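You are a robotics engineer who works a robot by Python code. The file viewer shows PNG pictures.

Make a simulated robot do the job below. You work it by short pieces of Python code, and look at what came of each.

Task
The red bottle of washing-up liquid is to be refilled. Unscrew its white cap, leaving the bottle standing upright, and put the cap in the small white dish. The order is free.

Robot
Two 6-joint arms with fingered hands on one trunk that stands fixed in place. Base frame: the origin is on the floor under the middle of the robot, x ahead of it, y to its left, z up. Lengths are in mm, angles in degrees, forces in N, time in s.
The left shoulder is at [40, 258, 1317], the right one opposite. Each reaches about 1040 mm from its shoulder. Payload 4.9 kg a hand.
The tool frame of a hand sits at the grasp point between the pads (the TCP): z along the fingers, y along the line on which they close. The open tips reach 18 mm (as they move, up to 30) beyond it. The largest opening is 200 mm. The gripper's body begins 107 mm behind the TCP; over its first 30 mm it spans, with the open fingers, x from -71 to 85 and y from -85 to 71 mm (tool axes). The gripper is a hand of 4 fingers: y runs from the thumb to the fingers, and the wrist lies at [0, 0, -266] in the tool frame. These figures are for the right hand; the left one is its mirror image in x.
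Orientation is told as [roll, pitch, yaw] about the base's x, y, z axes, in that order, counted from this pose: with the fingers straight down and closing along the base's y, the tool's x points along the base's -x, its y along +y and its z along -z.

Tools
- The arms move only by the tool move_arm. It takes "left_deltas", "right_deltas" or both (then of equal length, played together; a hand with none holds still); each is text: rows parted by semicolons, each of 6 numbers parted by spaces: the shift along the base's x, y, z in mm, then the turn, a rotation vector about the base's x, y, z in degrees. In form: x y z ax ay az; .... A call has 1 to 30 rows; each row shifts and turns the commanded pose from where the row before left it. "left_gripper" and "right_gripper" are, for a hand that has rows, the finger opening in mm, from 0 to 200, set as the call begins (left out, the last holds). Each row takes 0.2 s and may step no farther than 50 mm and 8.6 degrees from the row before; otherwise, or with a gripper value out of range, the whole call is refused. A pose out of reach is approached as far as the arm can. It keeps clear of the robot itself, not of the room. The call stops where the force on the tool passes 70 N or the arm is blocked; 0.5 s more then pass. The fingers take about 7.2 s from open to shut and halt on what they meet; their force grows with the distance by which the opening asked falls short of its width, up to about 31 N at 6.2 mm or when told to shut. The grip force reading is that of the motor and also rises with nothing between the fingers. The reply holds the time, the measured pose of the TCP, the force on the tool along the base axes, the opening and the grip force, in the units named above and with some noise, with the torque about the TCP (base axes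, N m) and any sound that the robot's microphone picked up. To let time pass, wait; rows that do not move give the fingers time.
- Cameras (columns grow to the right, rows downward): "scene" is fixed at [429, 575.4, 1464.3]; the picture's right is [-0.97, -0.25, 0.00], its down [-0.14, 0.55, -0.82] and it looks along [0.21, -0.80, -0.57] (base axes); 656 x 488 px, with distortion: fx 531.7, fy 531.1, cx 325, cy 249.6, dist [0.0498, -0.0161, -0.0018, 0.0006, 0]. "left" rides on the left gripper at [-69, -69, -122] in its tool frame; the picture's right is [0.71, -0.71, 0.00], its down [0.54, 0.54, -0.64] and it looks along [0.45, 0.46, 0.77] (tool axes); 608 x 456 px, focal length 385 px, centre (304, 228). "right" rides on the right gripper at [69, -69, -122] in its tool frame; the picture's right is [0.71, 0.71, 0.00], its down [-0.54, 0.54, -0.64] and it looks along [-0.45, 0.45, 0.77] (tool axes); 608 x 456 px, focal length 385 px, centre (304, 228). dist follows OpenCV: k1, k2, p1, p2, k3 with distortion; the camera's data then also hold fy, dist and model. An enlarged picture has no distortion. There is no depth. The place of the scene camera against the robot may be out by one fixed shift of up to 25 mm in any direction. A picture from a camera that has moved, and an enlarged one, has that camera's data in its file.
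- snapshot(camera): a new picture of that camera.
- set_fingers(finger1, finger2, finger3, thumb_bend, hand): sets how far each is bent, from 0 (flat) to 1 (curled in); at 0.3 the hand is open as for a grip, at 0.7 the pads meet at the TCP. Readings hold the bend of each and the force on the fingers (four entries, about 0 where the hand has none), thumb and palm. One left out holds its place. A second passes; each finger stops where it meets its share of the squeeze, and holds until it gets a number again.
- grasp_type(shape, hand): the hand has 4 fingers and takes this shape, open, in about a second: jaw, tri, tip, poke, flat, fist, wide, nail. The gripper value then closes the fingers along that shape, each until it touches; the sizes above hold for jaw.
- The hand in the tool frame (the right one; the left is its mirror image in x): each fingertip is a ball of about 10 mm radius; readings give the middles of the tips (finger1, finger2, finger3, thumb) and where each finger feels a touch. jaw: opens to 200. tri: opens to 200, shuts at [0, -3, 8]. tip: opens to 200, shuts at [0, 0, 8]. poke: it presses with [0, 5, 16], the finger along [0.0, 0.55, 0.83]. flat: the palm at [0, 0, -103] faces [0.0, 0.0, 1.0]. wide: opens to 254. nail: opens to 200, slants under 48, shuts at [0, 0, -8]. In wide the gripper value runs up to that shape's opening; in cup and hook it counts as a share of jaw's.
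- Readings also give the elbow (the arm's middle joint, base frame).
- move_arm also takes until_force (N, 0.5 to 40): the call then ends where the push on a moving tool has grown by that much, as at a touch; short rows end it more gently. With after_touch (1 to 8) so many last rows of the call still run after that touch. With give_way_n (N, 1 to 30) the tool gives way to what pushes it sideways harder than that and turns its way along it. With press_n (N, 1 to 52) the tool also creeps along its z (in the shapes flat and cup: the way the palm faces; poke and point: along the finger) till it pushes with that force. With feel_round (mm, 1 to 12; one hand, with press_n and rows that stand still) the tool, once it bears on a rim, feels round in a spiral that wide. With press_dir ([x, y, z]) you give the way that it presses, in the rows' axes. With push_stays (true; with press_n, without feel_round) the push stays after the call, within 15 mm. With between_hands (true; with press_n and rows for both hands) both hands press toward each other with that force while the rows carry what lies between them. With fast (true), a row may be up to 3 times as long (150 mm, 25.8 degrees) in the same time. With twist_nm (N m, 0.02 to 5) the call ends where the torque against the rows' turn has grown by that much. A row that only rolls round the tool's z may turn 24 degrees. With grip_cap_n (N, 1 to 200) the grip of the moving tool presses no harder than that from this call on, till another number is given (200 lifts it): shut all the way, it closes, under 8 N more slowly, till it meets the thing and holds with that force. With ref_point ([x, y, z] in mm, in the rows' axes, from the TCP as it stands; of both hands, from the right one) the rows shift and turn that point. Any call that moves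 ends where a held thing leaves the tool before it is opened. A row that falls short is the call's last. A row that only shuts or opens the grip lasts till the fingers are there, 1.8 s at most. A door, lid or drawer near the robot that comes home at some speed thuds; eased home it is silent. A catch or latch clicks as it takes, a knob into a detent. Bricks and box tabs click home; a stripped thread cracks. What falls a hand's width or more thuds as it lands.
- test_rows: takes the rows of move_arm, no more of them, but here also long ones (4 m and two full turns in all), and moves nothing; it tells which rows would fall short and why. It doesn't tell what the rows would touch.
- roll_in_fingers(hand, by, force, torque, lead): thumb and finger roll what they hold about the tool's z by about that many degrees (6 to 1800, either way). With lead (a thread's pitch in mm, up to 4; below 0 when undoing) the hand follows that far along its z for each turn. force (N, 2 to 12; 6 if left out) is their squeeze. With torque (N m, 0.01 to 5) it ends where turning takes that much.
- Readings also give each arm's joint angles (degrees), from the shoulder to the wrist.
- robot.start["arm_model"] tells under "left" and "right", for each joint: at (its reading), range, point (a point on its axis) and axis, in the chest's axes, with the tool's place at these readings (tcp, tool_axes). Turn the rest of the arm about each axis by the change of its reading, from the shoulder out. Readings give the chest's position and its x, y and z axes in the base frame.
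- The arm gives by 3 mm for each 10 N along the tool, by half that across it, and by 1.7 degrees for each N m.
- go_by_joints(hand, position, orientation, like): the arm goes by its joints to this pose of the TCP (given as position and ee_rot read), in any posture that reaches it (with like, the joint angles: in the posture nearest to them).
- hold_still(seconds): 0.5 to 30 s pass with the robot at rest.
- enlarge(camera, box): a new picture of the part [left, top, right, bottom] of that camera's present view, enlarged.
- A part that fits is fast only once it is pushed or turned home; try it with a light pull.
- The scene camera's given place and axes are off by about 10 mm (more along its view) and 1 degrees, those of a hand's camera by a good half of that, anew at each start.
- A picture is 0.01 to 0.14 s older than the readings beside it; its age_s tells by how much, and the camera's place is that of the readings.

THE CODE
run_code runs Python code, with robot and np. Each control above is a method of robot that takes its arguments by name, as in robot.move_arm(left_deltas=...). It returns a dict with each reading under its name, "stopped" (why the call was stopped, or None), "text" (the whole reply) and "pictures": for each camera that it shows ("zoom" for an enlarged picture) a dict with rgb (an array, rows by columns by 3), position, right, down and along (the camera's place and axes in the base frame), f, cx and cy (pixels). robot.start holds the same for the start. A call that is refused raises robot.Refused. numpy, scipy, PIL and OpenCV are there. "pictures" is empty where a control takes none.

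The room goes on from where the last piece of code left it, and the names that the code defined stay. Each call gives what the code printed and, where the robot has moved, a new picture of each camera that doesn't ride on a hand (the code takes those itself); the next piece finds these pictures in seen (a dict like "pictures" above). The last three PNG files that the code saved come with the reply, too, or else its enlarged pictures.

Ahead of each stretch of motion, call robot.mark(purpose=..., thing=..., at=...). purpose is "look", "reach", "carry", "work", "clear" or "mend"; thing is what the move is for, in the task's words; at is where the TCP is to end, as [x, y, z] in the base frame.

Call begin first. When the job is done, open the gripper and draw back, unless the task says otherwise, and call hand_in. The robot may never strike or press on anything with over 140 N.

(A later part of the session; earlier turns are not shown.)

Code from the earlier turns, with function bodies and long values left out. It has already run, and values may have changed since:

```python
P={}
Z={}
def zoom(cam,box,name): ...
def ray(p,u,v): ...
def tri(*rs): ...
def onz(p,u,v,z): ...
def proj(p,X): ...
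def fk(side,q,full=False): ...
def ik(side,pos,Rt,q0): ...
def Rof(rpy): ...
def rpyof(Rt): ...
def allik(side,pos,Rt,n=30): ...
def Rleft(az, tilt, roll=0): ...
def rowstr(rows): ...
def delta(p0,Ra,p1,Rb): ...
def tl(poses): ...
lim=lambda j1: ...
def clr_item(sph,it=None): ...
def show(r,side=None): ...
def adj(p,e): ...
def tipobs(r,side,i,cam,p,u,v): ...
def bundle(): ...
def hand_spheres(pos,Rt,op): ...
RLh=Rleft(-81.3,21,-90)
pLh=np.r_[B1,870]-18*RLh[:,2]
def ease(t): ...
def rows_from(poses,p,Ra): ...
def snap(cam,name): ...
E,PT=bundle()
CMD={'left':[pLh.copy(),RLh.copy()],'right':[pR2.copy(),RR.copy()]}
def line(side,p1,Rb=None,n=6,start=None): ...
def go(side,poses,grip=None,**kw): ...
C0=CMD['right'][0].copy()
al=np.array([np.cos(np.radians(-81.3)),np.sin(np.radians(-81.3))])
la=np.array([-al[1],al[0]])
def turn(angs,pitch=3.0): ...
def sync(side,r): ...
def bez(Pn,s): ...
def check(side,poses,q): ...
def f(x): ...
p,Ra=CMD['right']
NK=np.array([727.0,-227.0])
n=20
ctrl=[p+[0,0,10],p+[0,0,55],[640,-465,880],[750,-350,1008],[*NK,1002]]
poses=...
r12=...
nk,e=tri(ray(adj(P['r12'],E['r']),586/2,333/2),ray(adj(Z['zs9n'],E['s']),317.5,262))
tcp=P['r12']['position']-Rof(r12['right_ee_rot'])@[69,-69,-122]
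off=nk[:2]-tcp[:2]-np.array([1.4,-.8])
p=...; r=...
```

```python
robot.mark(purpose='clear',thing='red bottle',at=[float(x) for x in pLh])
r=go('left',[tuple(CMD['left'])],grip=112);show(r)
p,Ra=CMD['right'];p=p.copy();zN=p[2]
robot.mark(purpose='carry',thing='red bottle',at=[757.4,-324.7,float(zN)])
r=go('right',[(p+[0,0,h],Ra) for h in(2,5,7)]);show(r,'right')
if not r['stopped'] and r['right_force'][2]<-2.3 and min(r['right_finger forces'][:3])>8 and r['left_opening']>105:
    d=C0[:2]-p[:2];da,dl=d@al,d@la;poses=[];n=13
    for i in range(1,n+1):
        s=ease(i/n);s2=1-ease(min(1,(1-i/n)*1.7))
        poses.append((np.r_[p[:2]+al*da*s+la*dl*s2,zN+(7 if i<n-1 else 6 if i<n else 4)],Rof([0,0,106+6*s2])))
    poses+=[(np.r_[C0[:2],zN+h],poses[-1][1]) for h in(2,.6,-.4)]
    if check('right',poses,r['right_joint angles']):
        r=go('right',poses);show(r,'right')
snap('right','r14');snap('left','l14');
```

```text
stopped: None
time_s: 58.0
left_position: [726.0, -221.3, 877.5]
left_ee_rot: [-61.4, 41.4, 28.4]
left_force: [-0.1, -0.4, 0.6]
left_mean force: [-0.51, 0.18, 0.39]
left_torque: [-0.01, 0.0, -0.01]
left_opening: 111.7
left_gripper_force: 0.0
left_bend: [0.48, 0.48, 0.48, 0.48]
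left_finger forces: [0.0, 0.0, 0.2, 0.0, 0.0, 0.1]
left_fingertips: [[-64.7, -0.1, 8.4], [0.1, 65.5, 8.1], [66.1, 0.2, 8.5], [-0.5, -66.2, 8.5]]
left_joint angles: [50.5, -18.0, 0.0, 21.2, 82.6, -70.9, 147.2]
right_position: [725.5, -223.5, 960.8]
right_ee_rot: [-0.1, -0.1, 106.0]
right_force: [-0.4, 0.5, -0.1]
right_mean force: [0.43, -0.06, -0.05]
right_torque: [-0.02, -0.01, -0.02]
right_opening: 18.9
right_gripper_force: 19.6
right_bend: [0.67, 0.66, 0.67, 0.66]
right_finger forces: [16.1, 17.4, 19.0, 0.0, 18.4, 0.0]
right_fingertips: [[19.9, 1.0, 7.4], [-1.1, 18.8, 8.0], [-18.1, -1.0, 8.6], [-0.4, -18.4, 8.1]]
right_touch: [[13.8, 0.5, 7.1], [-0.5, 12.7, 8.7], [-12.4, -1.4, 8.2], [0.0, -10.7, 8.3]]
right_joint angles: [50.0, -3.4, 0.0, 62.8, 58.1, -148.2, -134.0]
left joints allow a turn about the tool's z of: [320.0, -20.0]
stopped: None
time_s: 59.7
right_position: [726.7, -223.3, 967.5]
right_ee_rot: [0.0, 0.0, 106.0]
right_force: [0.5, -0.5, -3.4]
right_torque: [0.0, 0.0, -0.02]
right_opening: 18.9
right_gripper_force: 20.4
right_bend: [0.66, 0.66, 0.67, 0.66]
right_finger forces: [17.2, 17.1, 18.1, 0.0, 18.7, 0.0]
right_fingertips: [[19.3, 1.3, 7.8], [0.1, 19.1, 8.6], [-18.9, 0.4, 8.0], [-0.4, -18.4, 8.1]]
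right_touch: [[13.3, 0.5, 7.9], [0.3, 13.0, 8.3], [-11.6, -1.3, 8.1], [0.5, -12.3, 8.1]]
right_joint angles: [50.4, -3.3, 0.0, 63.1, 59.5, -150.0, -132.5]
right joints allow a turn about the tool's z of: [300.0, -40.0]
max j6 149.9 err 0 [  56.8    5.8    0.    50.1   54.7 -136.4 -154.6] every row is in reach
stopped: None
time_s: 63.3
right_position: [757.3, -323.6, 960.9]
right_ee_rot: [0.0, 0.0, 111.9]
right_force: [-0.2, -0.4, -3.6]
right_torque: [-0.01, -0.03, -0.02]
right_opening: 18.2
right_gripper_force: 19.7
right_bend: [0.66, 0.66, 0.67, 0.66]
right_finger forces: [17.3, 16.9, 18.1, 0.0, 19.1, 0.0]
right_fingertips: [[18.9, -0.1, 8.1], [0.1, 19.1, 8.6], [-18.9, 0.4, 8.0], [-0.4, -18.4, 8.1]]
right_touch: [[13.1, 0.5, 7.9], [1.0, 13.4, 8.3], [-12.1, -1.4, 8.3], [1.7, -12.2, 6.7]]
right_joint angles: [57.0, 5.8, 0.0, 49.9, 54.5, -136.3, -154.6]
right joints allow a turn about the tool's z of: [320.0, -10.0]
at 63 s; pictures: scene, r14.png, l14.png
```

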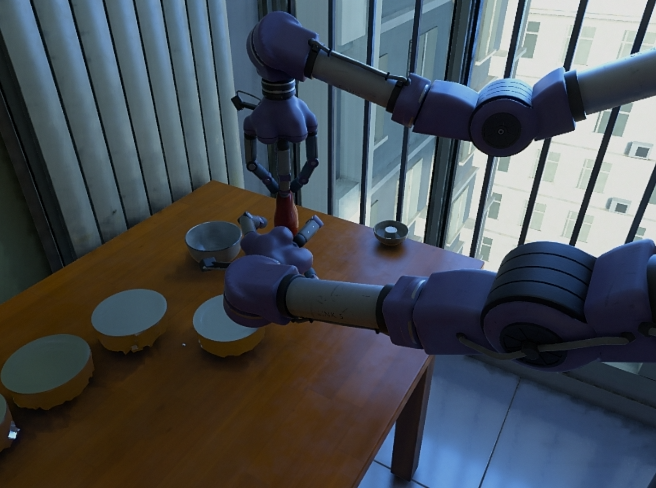

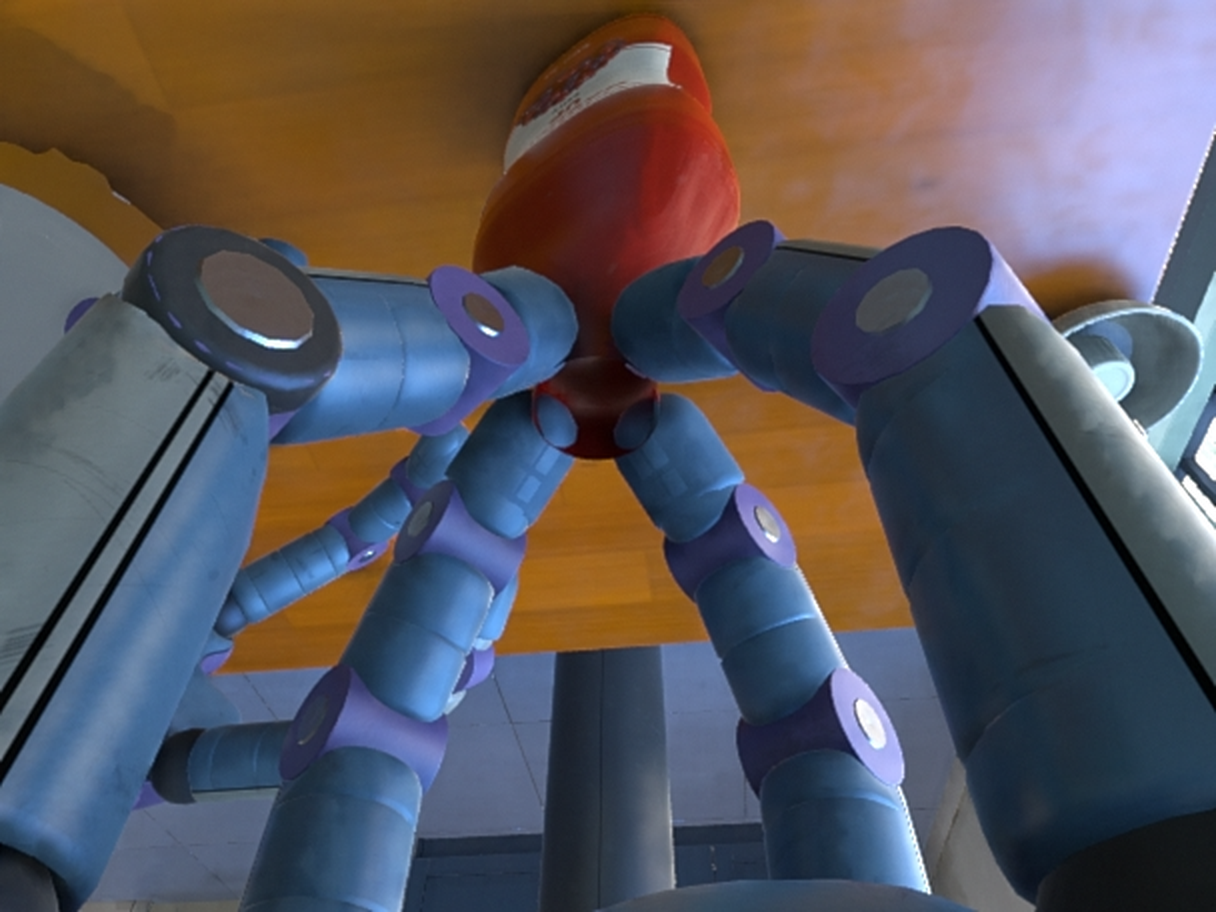

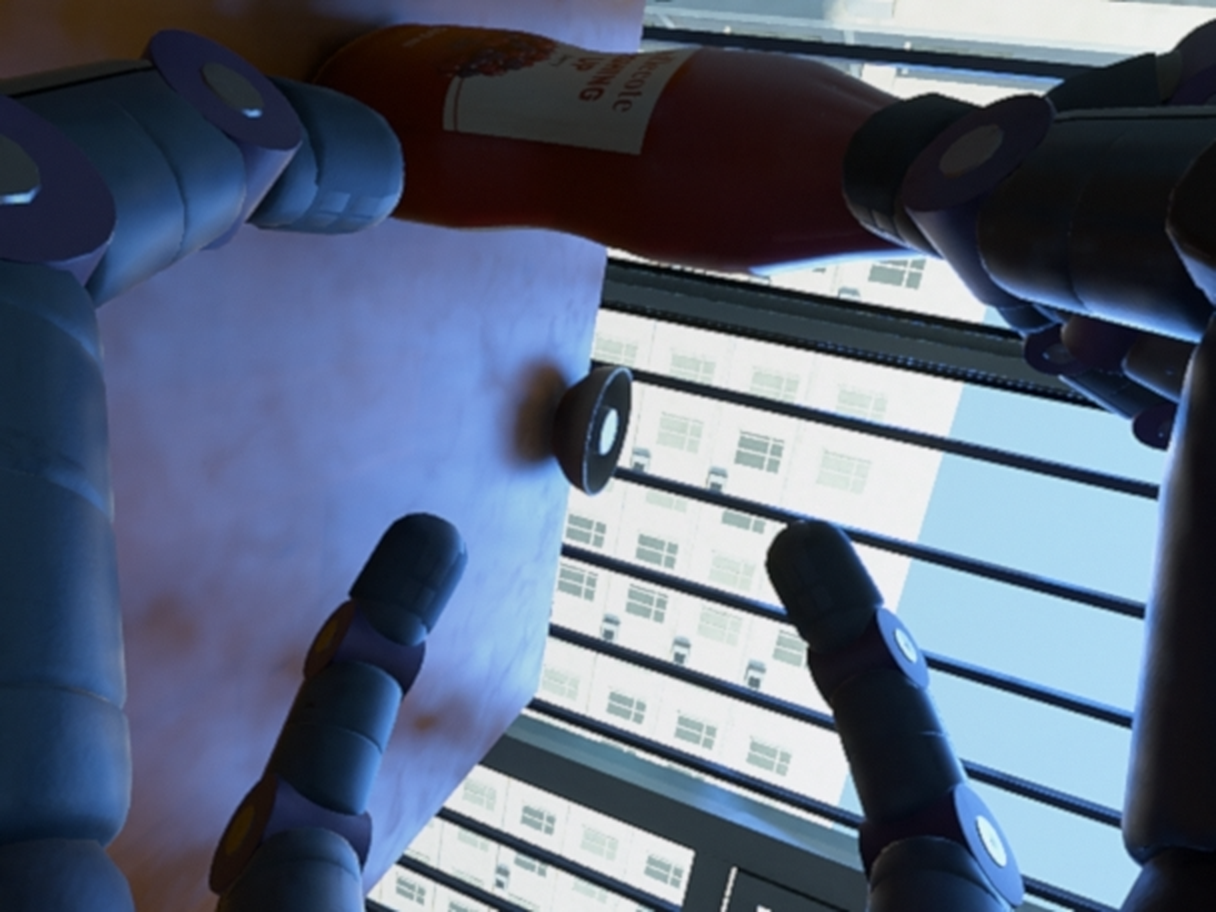

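```python
p,Ra=CMD['right'];p=p.copy()
r=go('right',[(p-[0,0,.6*i],Ra) for i in range(1,8)],until_force=3);show(r,'right')
```

```text
stopped: stopped in row 4 (right hand): the force on the tool changed by as much as was asked; the commanded pose now lies on the row's line, as far along as the tool got
time_s: 64.6
right_position: [757.4, -323.8, 960.8]
right_ee_rot: [0.0, 0.0, 111.9]
right_force: [-0.2, -0.1, -3.0]
right_torque: [-0.02, 0.02, 0.01]
right_opening: 18.5
right_gripper_force: 19.5
right_bend: [0.66, 0.66, 0.67, 0.66]
right_finger forces: [17.4, 17.3, 18.0, 0.0, 18.9, 0.0]
right_fingertips: [[18.9, -0.1, 8.1], [0.1, 19.1, 8.6], [-18.9, 0.4, 8.0], [-0.4, -18.4, 8.1]]
right_touch: [[12.7, 1.3, 7.3], [0.1, 13.5, 8.3], [-12.2, -1.7, 7.5], [1.1, -12.8, 7.7]]
right_joint angles: [57.0, 5.8, 0.0, 49.8, 54.4, -136.2, -154.7]
right joints allow a turn about the tool's z of: [320.0, -10.0]
stopped in row 4 (right hand): the force on the tool changed by as much as was asked; the commanded pose now lies on the row's line, as far along as the tool got
at 65 s; pictures: scene
```

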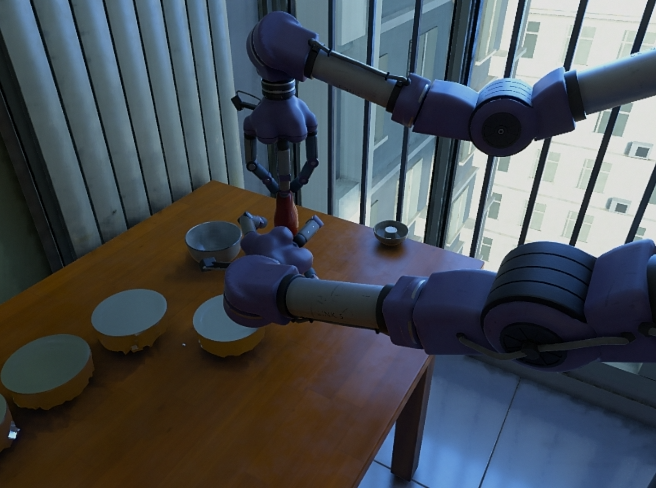

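```python
p,Ra=CMD['right'];p=p.copy()
r=go('right',[(p-[0,0,1.0],Ra)]);print(r['right_force'],r['right_position'])
robot.mark(purpose='clear',thing='red bottle',at=[782,-335,1110])
r=go('right',[tuple(CMD['right'])],grip=45);show(r,'right')
CMD['left'][0]=np.array(r['left_position']);n=14
pr_=line('right',[782,-335,1110],n=n);p=CMD['right'][0]
pr_=[(bez([p,p+[0,0,70],[782,-335,1110]],ease(i/n)),Ra) for i in range(1,n+1)]
pl=CMD['left'][0]
pl_=[(bez([pl,pl+[8,35,45],pl+[15,150,85]],ease(i/n)),RLh) for i in range(1,n+1)]
rl,rr=rowstr(rows_from(pl_,*CMD['left'])),rowstr(rows_from(pr_,*CMD['right']))
t=robot.test_rows(left_deltas=rl,right_deltas=rr)['text'].split('\n')[0];cl=[round(clr_item(hand_spheres(a,b,112))) for a,b in pl_];print(t,cl)
if 'every row' in t and min(cl)>14 and r['right_opening']>38:
    r=robot.move_arm(left_deltas=rl,right_deltas=rr,right_gripper=110);show(r)
snap('right','r15');zoom('scene',[170,160,430,300],'zs15');zoom('scene',[350,200,440,270],'zs15d');
```

```text
[-0.2, 0.1, -0.2] [757.5, -323.8, 960.7]
stopped: None
time_s: 66.4
right_position: [757.5, -323.8, 960.8]
right_ee_rot: [0.0, 0.1, 111.9]
right_force: [0.3, 0.1, -0.5]
right_mean force: [-0.16, -0.4, -0.58]
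right_torque: [0.0, 0.02, -0.01]
right_opening: 45.9
right_gripper_force: 0.1
right_bend: [0.61, 0.61, 0.61, 0.61]
right_finger forces: [0.0, 0.1, 0.1, 0.1, 0.1, 0.0]
right_fingertips: [[33.0, -0.1, 8.0], [-0.2, 32.0, 7.5], [-32.1, -0.4, 7.6], [-0.3, -31.1, 8.0]]
right_joint angles: [57.0, 5.8, 0.0, 49.7, 54.4, -136.1, -154.8]
right joints allow a turn about the tool's z of: [320.0, -10.0]
every row is in reach [20, 23, 27, 33, 34, 39, 48, 57, 65, 73, 79, 84, 88, 89]
stopped: None
time_s: 69.8
left_position: [741.0, -70.9, 962.0]
left_ee_rot: [-61.4, 41.4, 28.4]
left_force: [0.4, -0.8, 0.2]
left_torque: [0.02, 0.01, 0.0]
left_opening: 111.8
left_gripper_force: 0.0
left_bend: [0.48, 0.48, 0.48, 0.48]
left_finger forces: [0.1, 0.1, 0.0, 0.0, 0.1, 0.0]
left_fingertips: [[-64.7, -0.1, 8.4], [0.1, 65.5, 8.1], [66.1, 0.2, 8.5], [-0.5, -66.2, 8.5]]
left_joint angles: [40.7, -7.6, 0.0, 53.7, 90.5, -95.2, 173.0]
right_position: [782.9, -335.1, 1109.5]
right_ee_rot: [0.0, 0.1, 111.9]
right_force: [-1.3, -0.7, 1.0]
right_torque: [0.01, -0.02, 0.04]
right_opening: 110.2
right_gripper_force: 0.1
right_bend: [0.48, 0.48, 0.48, 0.48]
right_finger forces: [0.0, 0.0, 0.0, 0.1, 0.1, 0.0]
right_fingertips: [[64.8, -0.9, 8.1], [0.4, 64.9, 8.0], [-64.4, -0.5, 8.9], [0.3, -64.9, 8.6]]
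right_joint angles: [74.3, 6.3, 0.0, 39.0, 63.3, -149.7, -145.8]
left joints allow a turn about the tool's z of: [340.0, 0.0]
right joints allow a turn about the tool's z of: [310.0, -20.0]
zs15 (489, 656, 3) {'position': array([ 429. ,  575.4, 1464.3]), 'right': array([-0.967 , -0.2548,  0.    ]), 'down': array([-0.1445,  0.5481, -0.8238]), 'along': array([ 0.2099, -0.7966, -0.5668]), 'f': 1345.8, 'cx': 390.8, 'cy': 293.7, 'age_s': 0.027}
zs15d (489, 656, 3) {'position': array([ 429. ,  575.4, 1464.3]), 'right': array([-0.967 , -0.2548,  0.    ]), 'down': array([-0.1445,  0.5481, -0.8238]), 'along': array([ 0.2099, -0.7966, -0.5668]), 'f': 3711.9, 'cx': -159.4, 'cy': 346.2, 'age_s': 0.027}
at 70 s; pictures: scene, r15.png, zs15.png, zs15d.png
```

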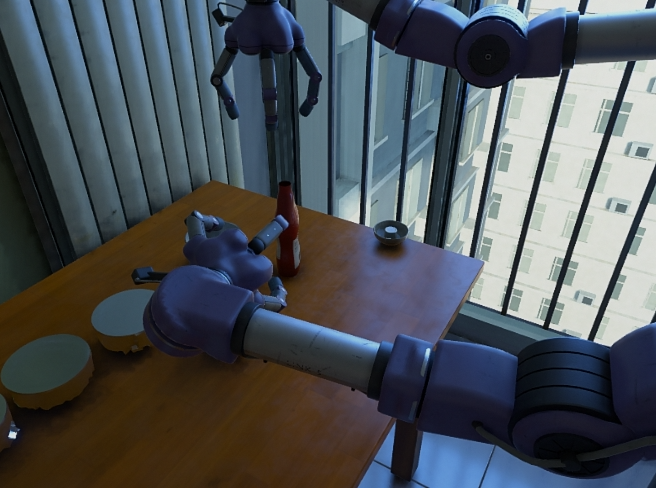

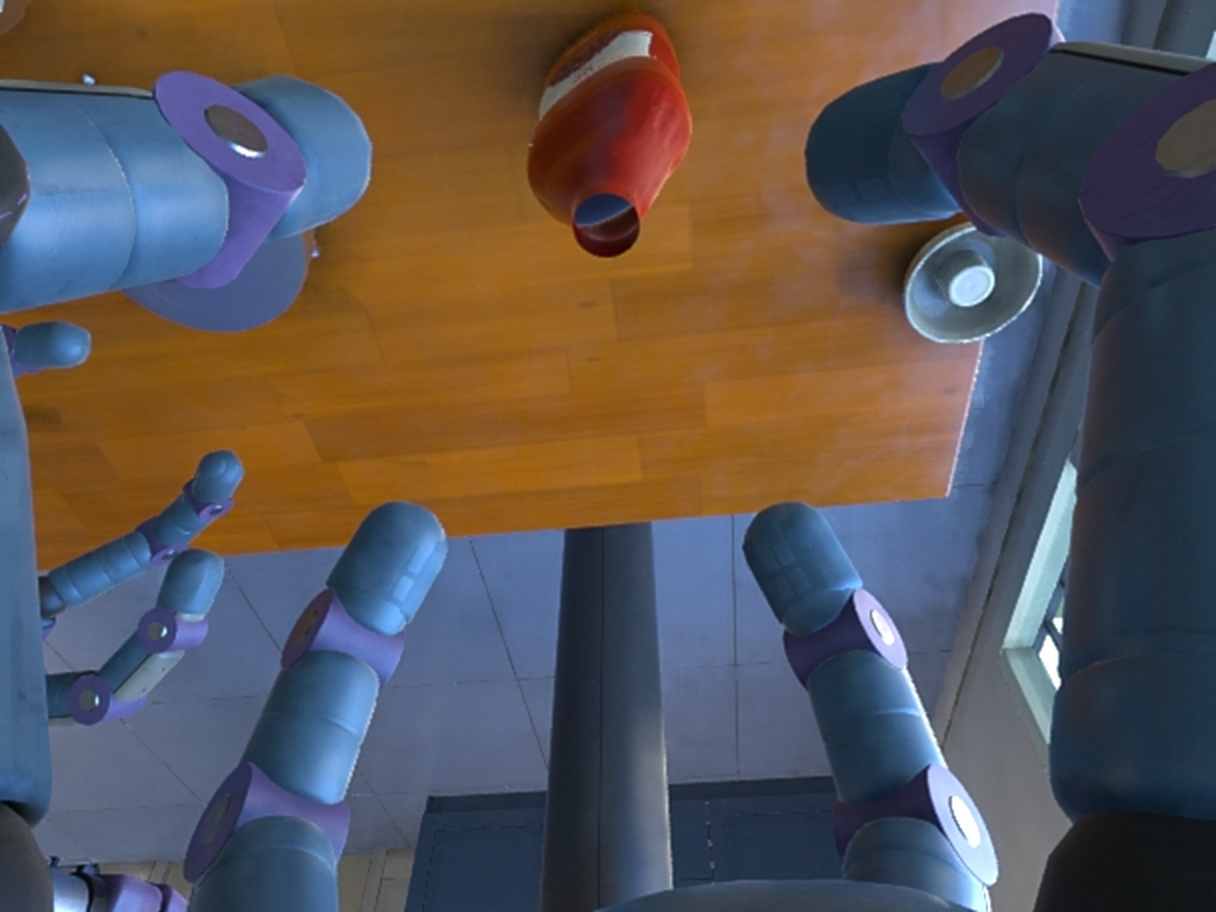

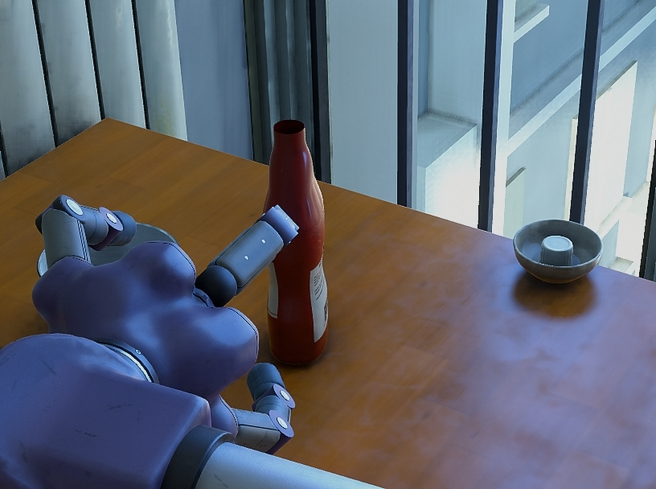

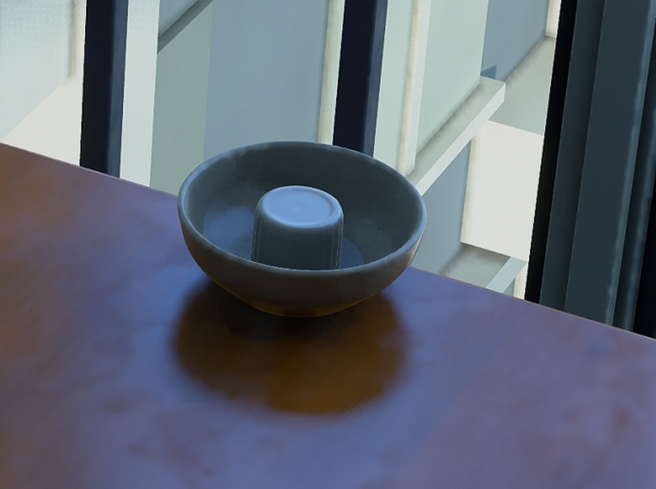

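Request:
hand_in()

```text
Handed in.
```

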